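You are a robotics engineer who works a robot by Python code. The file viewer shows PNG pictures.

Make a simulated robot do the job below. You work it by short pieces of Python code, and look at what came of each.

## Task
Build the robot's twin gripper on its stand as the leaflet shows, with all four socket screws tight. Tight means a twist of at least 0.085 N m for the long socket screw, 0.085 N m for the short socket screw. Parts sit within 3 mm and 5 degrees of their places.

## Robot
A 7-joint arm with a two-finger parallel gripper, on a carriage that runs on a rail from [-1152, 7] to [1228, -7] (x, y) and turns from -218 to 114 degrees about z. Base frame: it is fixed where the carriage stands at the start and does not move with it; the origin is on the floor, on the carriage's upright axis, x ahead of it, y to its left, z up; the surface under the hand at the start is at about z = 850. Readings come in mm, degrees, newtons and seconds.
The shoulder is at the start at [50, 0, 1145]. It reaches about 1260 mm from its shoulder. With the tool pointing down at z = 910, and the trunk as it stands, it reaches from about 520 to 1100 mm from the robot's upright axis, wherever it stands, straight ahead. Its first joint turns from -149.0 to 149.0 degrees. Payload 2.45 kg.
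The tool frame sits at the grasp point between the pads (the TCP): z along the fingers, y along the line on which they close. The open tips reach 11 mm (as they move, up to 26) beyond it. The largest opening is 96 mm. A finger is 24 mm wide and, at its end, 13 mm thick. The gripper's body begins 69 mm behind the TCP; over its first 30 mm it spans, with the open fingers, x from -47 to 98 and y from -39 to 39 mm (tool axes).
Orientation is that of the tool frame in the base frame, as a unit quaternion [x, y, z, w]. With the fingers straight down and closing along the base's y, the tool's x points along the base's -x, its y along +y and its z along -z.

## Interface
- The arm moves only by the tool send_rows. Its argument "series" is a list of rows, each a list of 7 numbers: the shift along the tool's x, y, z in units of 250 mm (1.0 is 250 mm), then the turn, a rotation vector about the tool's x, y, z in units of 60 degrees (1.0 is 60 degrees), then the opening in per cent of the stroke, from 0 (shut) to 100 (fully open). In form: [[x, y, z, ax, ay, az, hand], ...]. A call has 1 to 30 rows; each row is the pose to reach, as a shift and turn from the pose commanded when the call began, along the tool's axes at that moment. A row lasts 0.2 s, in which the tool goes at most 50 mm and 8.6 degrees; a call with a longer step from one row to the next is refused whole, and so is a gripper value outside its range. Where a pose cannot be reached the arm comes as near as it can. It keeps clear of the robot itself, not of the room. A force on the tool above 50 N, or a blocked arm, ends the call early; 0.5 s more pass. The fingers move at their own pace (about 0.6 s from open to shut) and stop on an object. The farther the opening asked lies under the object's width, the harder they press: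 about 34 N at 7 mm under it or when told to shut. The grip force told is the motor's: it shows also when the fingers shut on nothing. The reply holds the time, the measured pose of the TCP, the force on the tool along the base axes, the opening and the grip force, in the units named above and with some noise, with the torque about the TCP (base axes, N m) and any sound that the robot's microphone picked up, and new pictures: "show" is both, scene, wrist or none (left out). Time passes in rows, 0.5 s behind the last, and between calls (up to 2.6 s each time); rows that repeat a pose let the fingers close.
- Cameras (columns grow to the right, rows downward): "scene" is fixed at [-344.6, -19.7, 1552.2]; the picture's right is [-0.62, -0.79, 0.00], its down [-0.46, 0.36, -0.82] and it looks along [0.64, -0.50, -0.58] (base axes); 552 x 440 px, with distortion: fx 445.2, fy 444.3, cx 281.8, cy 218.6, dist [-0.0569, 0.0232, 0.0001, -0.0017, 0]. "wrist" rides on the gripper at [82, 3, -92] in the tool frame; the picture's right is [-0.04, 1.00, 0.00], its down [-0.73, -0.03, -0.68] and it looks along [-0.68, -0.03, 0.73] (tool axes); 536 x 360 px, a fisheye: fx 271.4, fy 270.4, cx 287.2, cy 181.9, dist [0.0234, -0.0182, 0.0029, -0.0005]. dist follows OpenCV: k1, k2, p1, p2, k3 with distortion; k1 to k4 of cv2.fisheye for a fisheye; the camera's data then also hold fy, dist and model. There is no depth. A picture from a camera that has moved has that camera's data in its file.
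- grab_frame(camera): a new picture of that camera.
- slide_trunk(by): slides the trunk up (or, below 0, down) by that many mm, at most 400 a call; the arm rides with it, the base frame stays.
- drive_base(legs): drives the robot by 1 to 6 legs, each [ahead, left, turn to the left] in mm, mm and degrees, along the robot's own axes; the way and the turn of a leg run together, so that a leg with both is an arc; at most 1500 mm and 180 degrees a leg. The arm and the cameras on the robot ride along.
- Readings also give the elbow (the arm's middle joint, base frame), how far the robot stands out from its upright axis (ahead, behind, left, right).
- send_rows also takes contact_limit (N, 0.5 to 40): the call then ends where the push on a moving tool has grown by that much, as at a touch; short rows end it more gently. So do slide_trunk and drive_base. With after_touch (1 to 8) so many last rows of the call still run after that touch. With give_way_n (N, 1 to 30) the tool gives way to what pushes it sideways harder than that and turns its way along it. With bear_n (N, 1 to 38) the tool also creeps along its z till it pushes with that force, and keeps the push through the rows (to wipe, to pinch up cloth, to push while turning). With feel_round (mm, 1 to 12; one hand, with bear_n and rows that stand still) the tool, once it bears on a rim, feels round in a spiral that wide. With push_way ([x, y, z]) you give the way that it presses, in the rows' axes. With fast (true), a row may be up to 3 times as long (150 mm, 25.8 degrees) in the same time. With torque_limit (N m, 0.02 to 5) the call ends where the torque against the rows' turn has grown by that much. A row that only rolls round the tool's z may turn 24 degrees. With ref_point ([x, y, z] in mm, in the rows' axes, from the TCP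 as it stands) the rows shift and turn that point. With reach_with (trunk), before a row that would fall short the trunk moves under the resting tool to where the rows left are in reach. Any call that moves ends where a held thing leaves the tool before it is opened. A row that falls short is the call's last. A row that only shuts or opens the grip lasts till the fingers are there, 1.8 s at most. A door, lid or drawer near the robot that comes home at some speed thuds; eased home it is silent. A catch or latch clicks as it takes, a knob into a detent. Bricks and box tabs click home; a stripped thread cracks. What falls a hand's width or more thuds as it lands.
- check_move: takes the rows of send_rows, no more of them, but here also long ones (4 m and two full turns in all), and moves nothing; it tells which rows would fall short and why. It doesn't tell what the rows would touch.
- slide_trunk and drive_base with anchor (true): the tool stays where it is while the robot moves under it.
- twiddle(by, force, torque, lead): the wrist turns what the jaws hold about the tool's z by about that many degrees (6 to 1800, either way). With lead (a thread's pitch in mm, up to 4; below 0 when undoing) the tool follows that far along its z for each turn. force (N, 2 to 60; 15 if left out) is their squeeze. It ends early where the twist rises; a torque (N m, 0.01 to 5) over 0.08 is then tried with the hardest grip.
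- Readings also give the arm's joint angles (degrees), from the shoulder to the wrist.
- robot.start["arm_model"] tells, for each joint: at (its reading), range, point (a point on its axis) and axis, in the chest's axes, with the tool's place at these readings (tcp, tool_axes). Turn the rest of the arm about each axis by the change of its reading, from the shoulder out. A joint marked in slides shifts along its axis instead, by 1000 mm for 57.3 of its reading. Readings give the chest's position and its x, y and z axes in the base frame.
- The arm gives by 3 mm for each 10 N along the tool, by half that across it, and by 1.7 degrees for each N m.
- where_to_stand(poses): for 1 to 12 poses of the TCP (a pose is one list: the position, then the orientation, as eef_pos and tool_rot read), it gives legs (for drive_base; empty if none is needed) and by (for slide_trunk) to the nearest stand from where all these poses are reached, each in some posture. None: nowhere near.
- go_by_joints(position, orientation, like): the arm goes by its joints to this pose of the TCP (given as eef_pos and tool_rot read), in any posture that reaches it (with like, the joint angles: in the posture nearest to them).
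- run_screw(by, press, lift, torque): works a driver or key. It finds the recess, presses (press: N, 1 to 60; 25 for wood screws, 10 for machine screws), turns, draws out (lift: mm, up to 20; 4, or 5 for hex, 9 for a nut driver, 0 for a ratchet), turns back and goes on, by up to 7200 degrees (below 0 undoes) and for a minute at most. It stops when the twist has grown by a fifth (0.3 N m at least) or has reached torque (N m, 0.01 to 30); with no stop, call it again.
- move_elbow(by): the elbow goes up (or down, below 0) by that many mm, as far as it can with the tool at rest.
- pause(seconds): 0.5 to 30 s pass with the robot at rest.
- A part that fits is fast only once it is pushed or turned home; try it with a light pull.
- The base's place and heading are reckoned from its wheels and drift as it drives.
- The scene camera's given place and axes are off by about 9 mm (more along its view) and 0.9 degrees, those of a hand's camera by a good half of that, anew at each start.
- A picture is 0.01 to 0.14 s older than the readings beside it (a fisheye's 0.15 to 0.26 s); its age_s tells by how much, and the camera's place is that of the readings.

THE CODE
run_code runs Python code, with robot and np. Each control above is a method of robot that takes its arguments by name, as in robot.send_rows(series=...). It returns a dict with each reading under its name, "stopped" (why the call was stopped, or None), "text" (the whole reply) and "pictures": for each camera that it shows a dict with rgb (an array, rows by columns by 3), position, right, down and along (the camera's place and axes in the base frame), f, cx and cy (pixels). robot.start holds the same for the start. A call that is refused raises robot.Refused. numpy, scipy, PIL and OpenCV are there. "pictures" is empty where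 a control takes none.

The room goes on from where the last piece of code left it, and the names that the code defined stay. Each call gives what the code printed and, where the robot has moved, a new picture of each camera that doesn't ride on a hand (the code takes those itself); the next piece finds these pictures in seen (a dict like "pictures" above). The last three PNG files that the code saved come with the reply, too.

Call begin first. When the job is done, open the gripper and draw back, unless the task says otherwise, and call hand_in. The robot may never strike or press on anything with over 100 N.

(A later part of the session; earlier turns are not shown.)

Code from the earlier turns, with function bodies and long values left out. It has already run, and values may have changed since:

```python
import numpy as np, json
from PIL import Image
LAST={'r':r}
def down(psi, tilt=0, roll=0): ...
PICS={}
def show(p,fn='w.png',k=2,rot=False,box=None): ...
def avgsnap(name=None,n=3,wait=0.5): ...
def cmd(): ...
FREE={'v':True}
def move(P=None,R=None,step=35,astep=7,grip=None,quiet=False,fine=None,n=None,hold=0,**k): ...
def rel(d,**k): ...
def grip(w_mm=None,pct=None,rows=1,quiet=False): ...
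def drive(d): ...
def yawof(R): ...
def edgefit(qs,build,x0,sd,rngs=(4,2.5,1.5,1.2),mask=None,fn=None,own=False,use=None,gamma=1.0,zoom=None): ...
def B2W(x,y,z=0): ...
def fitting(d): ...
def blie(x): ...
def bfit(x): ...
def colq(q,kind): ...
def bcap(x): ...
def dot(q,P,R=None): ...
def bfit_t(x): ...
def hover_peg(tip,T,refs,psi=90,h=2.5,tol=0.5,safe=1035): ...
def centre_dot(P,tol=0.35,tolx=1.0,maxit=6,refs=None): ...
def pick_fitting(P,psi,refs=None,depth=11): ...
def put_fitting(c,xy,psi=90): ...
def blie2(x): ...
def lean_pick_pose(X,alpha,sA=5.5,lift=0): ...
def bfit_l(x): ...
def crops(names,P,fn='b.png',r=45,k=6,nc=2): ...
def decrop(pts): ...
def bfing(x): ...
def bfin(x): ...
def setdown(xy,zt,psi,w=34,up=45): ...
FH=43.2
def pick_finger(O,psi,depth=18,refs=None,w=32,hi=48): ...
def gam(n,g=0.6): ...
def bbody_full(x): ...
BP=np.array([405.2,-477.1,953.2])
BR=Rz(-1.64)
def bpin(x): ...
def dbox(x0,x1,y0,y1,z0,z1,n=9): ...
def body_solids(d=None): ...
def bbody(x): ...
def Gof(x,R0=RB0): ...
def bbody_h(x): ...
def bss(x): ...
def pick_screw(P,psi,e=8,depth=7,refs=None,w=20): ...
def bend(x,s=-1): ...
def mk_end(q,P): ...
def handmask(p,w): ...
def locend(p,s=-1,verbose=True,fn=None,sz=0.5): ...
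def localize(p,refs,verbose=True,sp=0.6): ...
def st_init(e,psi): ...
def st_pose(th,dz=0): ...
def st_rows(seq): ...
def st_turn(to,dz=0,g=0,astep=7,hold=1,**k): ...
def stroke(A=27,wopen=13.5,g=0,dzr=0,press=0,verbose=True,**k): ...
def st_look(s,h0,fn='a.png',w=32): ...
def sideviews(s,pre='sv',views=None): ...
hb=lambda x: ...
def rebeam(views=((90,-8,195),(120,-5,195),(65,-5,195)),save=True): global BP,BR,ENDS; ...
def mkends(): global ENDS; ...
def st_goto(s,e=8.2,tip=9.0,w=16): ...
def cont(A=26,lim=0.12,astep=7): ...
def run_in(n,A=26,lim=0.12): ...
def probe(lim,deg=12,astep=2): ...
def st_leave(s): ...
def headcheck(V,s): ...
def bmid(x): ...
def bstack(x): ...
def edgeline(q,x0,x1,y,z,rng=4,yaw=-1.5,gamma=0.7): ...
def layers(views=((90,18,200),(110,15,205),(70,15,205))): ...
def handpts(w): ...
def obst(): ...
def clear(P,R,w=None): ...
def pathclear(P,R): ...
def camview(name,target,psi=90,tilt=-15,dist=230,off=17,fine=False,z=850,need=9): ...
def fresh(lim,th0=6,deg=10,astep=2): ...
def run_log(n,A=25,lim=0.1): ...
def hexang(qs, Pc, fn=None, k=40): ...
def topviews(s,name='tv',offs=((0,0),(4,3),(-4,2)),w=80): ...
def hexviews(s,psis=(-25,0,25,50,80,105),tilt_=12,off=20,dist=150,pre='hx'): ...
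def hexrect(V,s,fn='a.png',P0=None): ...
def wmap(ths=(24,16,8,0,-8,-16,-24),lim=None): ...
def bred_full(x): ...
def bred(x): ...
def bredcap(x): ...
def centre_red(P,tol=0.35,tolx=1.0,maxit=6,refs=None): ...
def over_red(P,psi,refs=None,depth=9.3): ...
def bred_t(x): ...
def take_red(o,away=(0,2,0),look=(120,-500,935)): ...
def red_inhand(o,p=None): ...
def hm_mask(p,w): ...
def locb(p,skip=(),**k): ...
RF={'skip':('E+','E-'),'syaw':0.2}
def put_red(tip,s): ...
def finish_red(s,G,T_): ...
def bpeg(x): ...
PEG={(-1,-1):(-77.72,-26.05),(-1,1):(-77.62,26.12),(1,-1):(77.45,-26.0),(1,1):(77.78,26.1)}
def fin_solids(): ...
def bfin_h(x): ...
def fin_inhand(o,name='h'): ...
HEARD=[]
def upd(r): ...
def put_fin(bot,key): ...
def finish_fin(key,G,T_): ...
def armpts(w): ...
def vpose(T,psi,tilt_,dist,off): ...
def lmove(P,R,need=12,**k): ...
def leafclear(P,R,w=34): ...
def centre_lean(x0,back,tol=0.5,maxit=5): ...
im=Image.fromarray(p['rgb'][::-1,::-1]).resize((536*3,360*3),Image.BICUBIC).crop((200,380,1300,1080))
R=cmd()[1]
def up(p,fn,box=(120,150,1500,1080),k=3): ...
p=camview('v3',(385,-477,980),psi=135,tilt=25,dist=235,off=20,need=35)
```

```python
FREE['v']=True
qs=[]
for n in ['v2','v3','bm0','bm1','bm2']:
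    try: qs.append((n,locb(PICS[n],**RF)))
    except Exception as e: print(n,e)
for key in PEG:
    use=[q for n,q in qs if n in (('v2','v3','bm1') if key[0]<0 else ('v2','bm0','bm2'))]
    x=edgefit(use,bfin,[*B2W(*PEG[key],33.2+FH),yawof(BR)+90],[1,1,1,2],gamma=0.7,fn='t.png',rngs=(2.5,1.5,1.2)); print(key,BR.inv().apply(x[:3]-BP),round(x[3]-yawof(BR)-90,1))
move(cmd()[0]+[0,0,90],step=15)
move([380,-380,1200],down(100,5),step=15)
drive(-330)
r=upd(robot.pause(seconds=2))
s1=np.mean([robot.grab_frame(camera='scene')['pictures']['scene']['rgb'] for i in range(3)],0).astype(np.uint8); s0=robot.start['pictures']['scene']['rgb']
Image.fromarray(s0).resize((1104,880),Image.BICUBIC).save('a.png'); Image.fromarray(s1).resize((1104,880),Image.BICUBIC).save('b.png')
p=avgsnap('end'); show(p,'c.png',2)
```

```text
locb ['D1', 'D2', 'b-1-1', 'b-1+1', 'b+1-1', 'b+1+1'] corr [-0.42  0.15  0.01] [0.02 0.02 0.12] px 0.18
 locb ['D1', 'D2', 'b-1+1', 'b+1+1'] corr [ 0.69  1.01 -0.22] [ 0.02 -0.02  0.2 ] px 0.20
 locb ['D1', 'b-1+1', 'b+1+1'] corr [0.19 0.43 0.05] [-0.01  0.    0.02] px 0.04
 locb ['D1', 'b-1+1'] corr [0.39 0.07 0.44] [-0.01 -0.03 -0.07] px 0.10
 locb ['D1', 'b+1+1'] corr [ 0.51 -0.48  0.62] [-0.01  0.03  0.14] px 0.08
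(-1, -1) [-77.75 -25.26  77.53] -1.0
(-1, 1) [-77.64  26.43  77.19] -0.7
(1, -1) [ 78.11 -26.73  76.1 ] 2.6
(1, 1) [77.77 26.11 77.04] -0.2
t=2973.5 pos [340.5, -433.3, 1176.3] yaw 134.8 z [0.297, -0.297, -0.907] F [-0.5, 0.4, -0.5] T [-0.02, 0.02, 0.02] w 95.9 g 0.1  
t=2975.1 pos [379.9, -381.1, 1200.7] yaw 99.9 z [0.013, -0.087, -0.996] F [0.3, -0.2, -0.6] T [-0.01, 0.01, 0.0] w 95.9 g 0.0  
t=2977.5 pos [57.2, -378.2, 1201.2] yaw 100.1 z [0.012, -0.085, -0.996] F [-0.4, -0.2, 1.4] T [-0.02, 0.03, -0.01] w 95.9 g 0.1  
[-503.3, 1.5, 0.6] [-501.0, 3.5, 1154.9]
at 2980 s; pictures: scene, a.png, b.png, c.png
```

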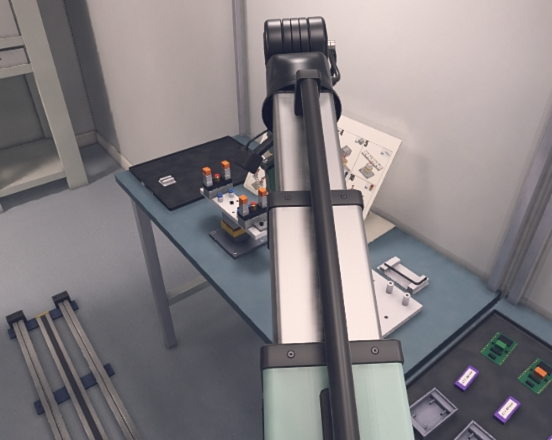

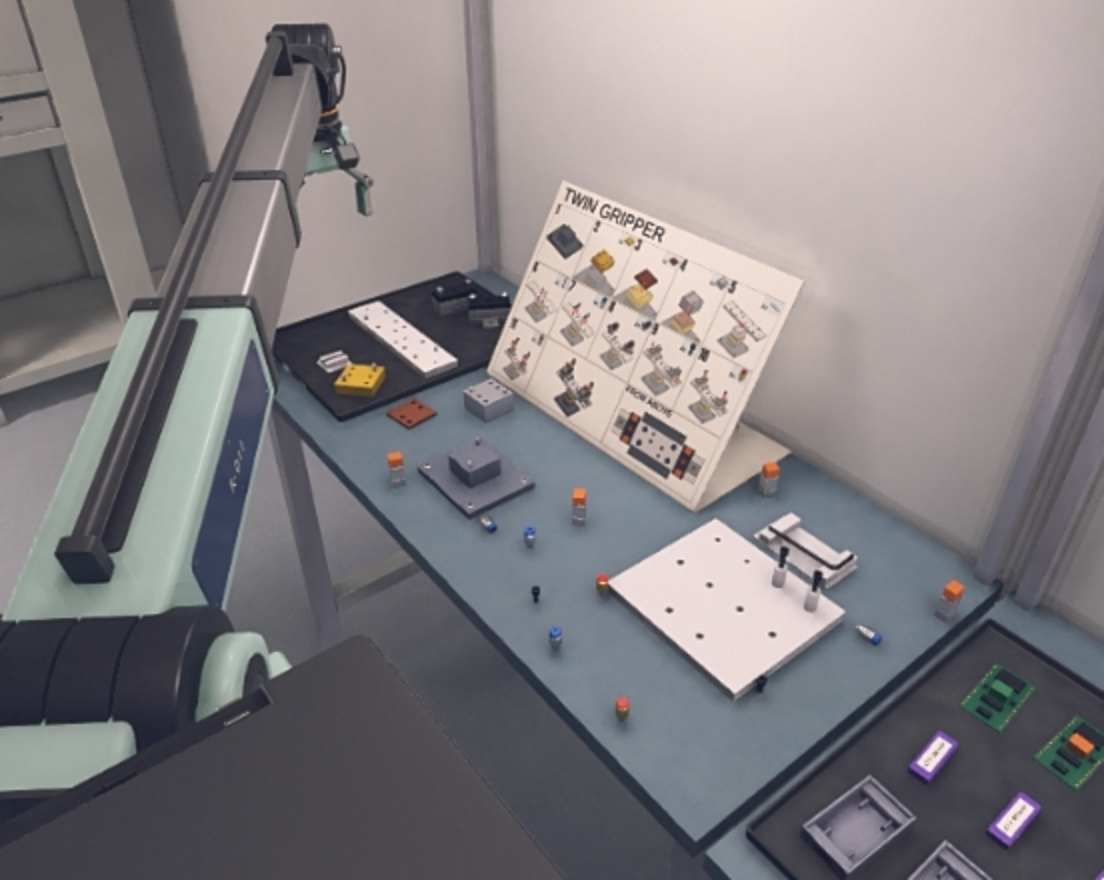

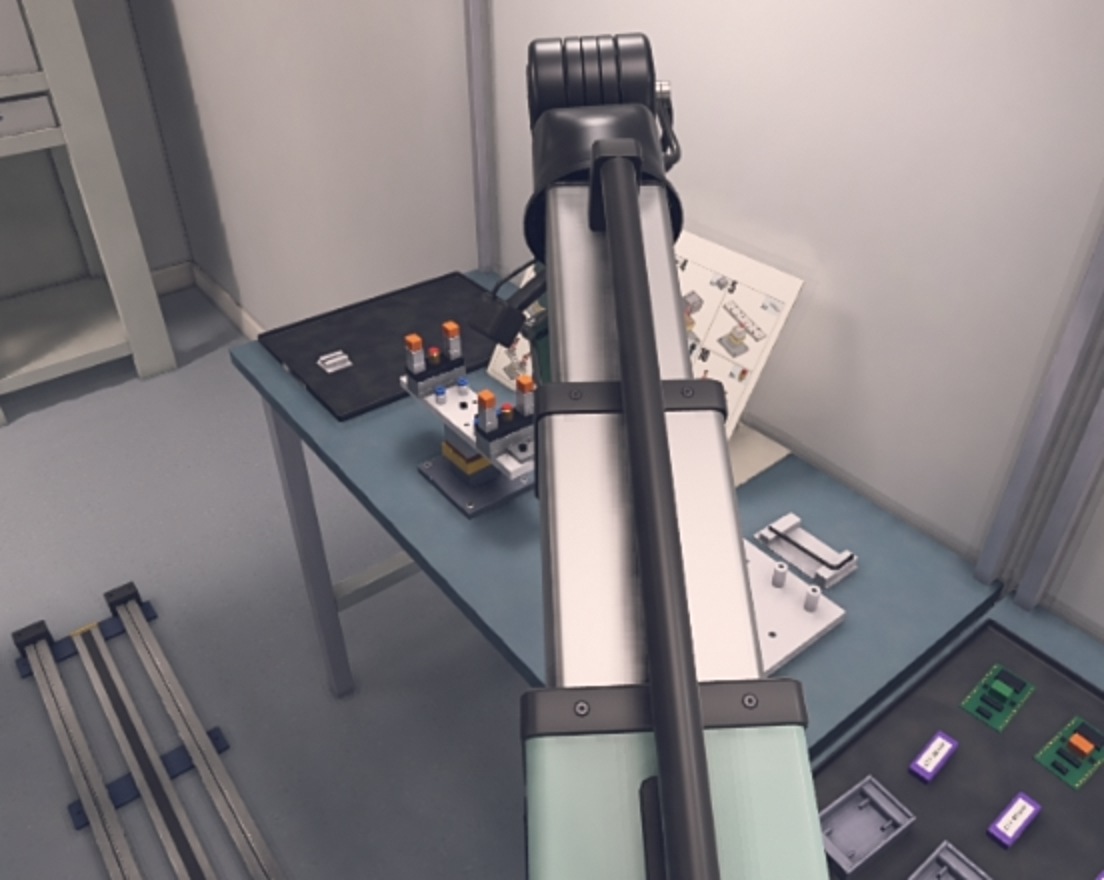

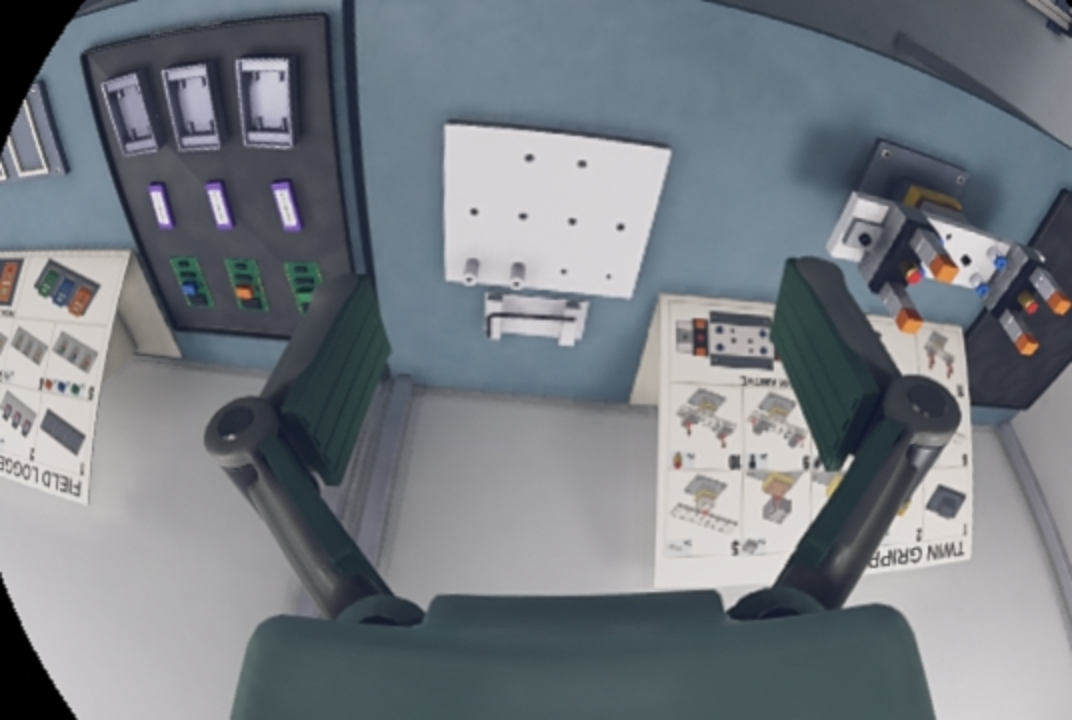

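```python
FREE['v']=True
move([70,-330,1230],down(110,0),step=15)
drive(503)
r=upd(robot.pause(seconds=2))
s1=np.mean([robot.grab_frame(camera='scene')['pictures']['scene']['rgb'] for i in range(3)],0).astype(np.uint8)
Image.fromarray(s1).resize((1104,880),Image.BICUBIC).save('a.png')
d=np.abs(s1.astype(int)-s0.astype(int)).max(2); Image.fromarray(np.clip(d*3,0,255).astype(np.uint8)).resize((1104,880)).save('b.png')
p=avgsnap('end'); show(p,'c.png',2); print(r['eef_pos'],r['grip_width'],r['mean force'],[h for h in HEARD if 'snap' not in str(h)])
```

```text
t=2981.3 pos [69.4, -329.5, 1229.1] yaw 110.1 z [0.003, -0.002, -1.0] F [-0.3, -0.6, 1.0] T [-0.01, 0.0, -0.01] w 95.9 g 0.0  
t=2984.5 pos [575.9, -338.2, 1230.7] yaw 109.4 z [0.004, 0.002, -1.0] F [0.0, 0.8, 0.0] T [-0.01, 0.0, -0.02] w 95.9 g 0.1  
[14.3, 2.5, -0.2] [9.0, 0.1, 1154.1]
[576.2, -338.3, 1230.7] 95.9 [0.06, -0.05, 0.14] []
at 2987 s; pictures: scene, a.png, b.png, c.png
```

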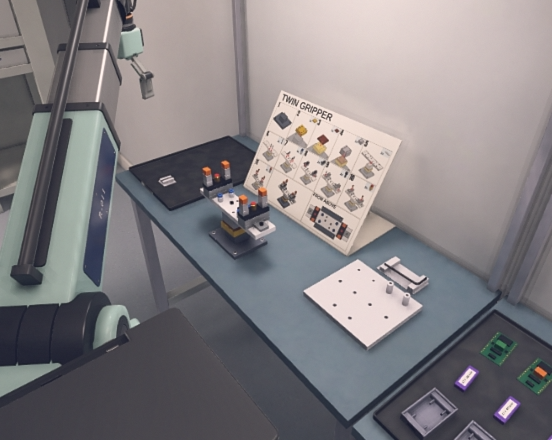

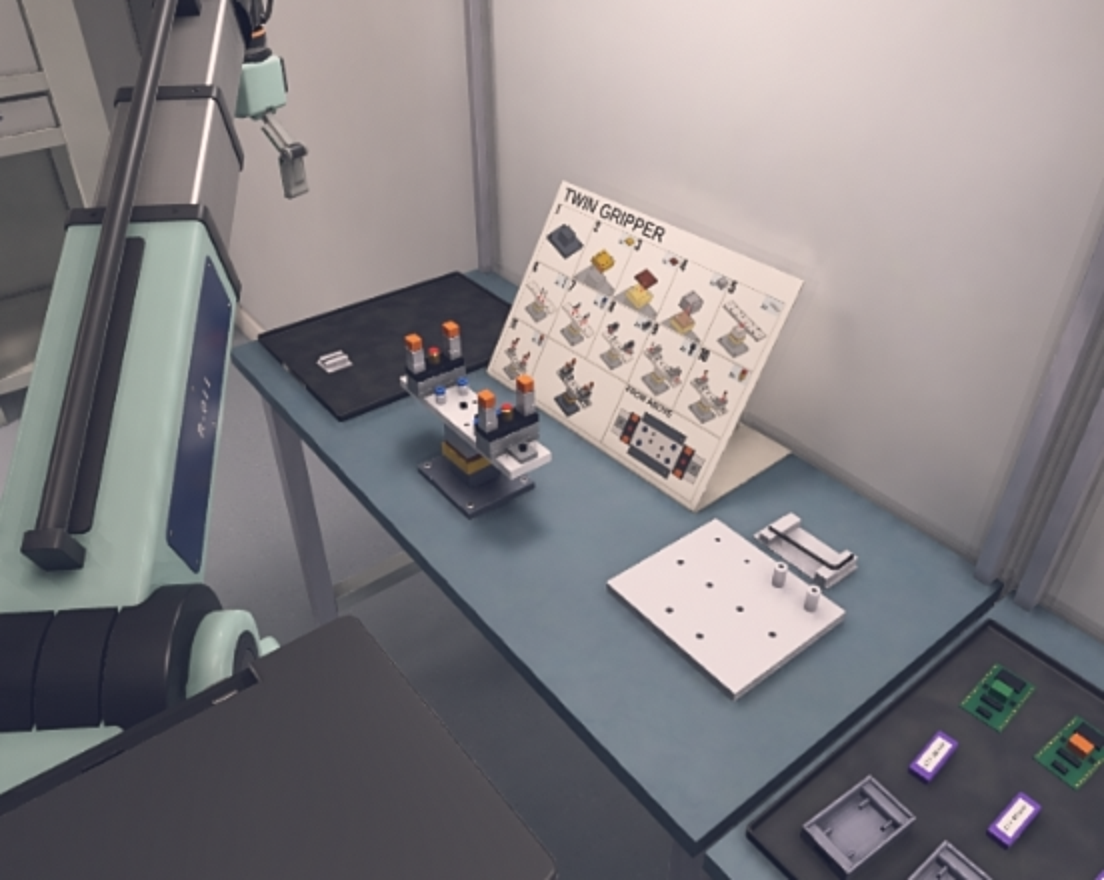

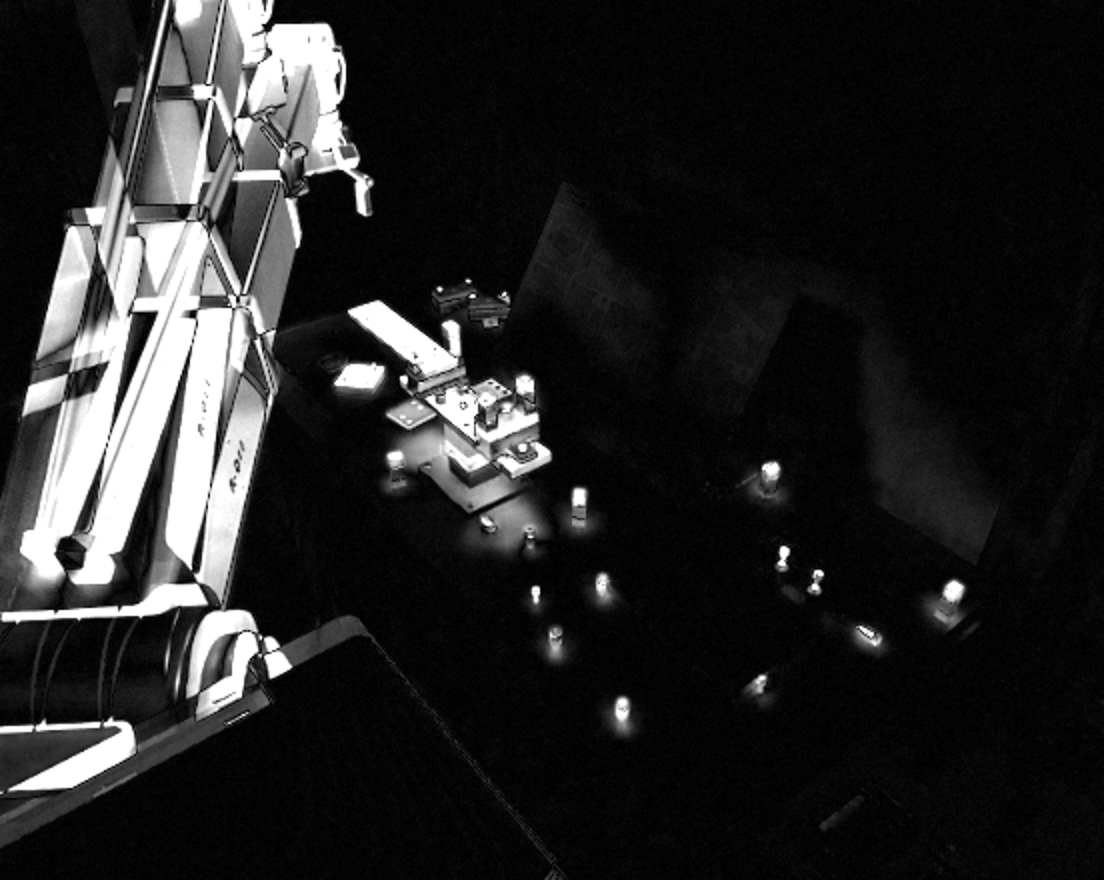

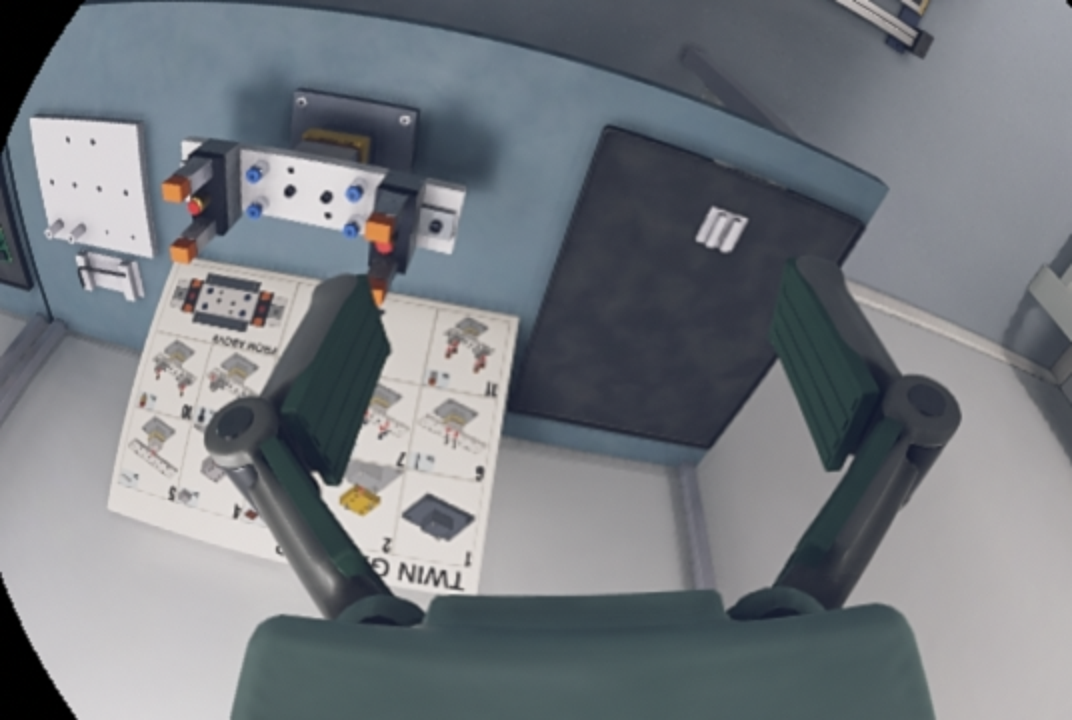

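Request:
hand_in()

```text
Handed in.
```

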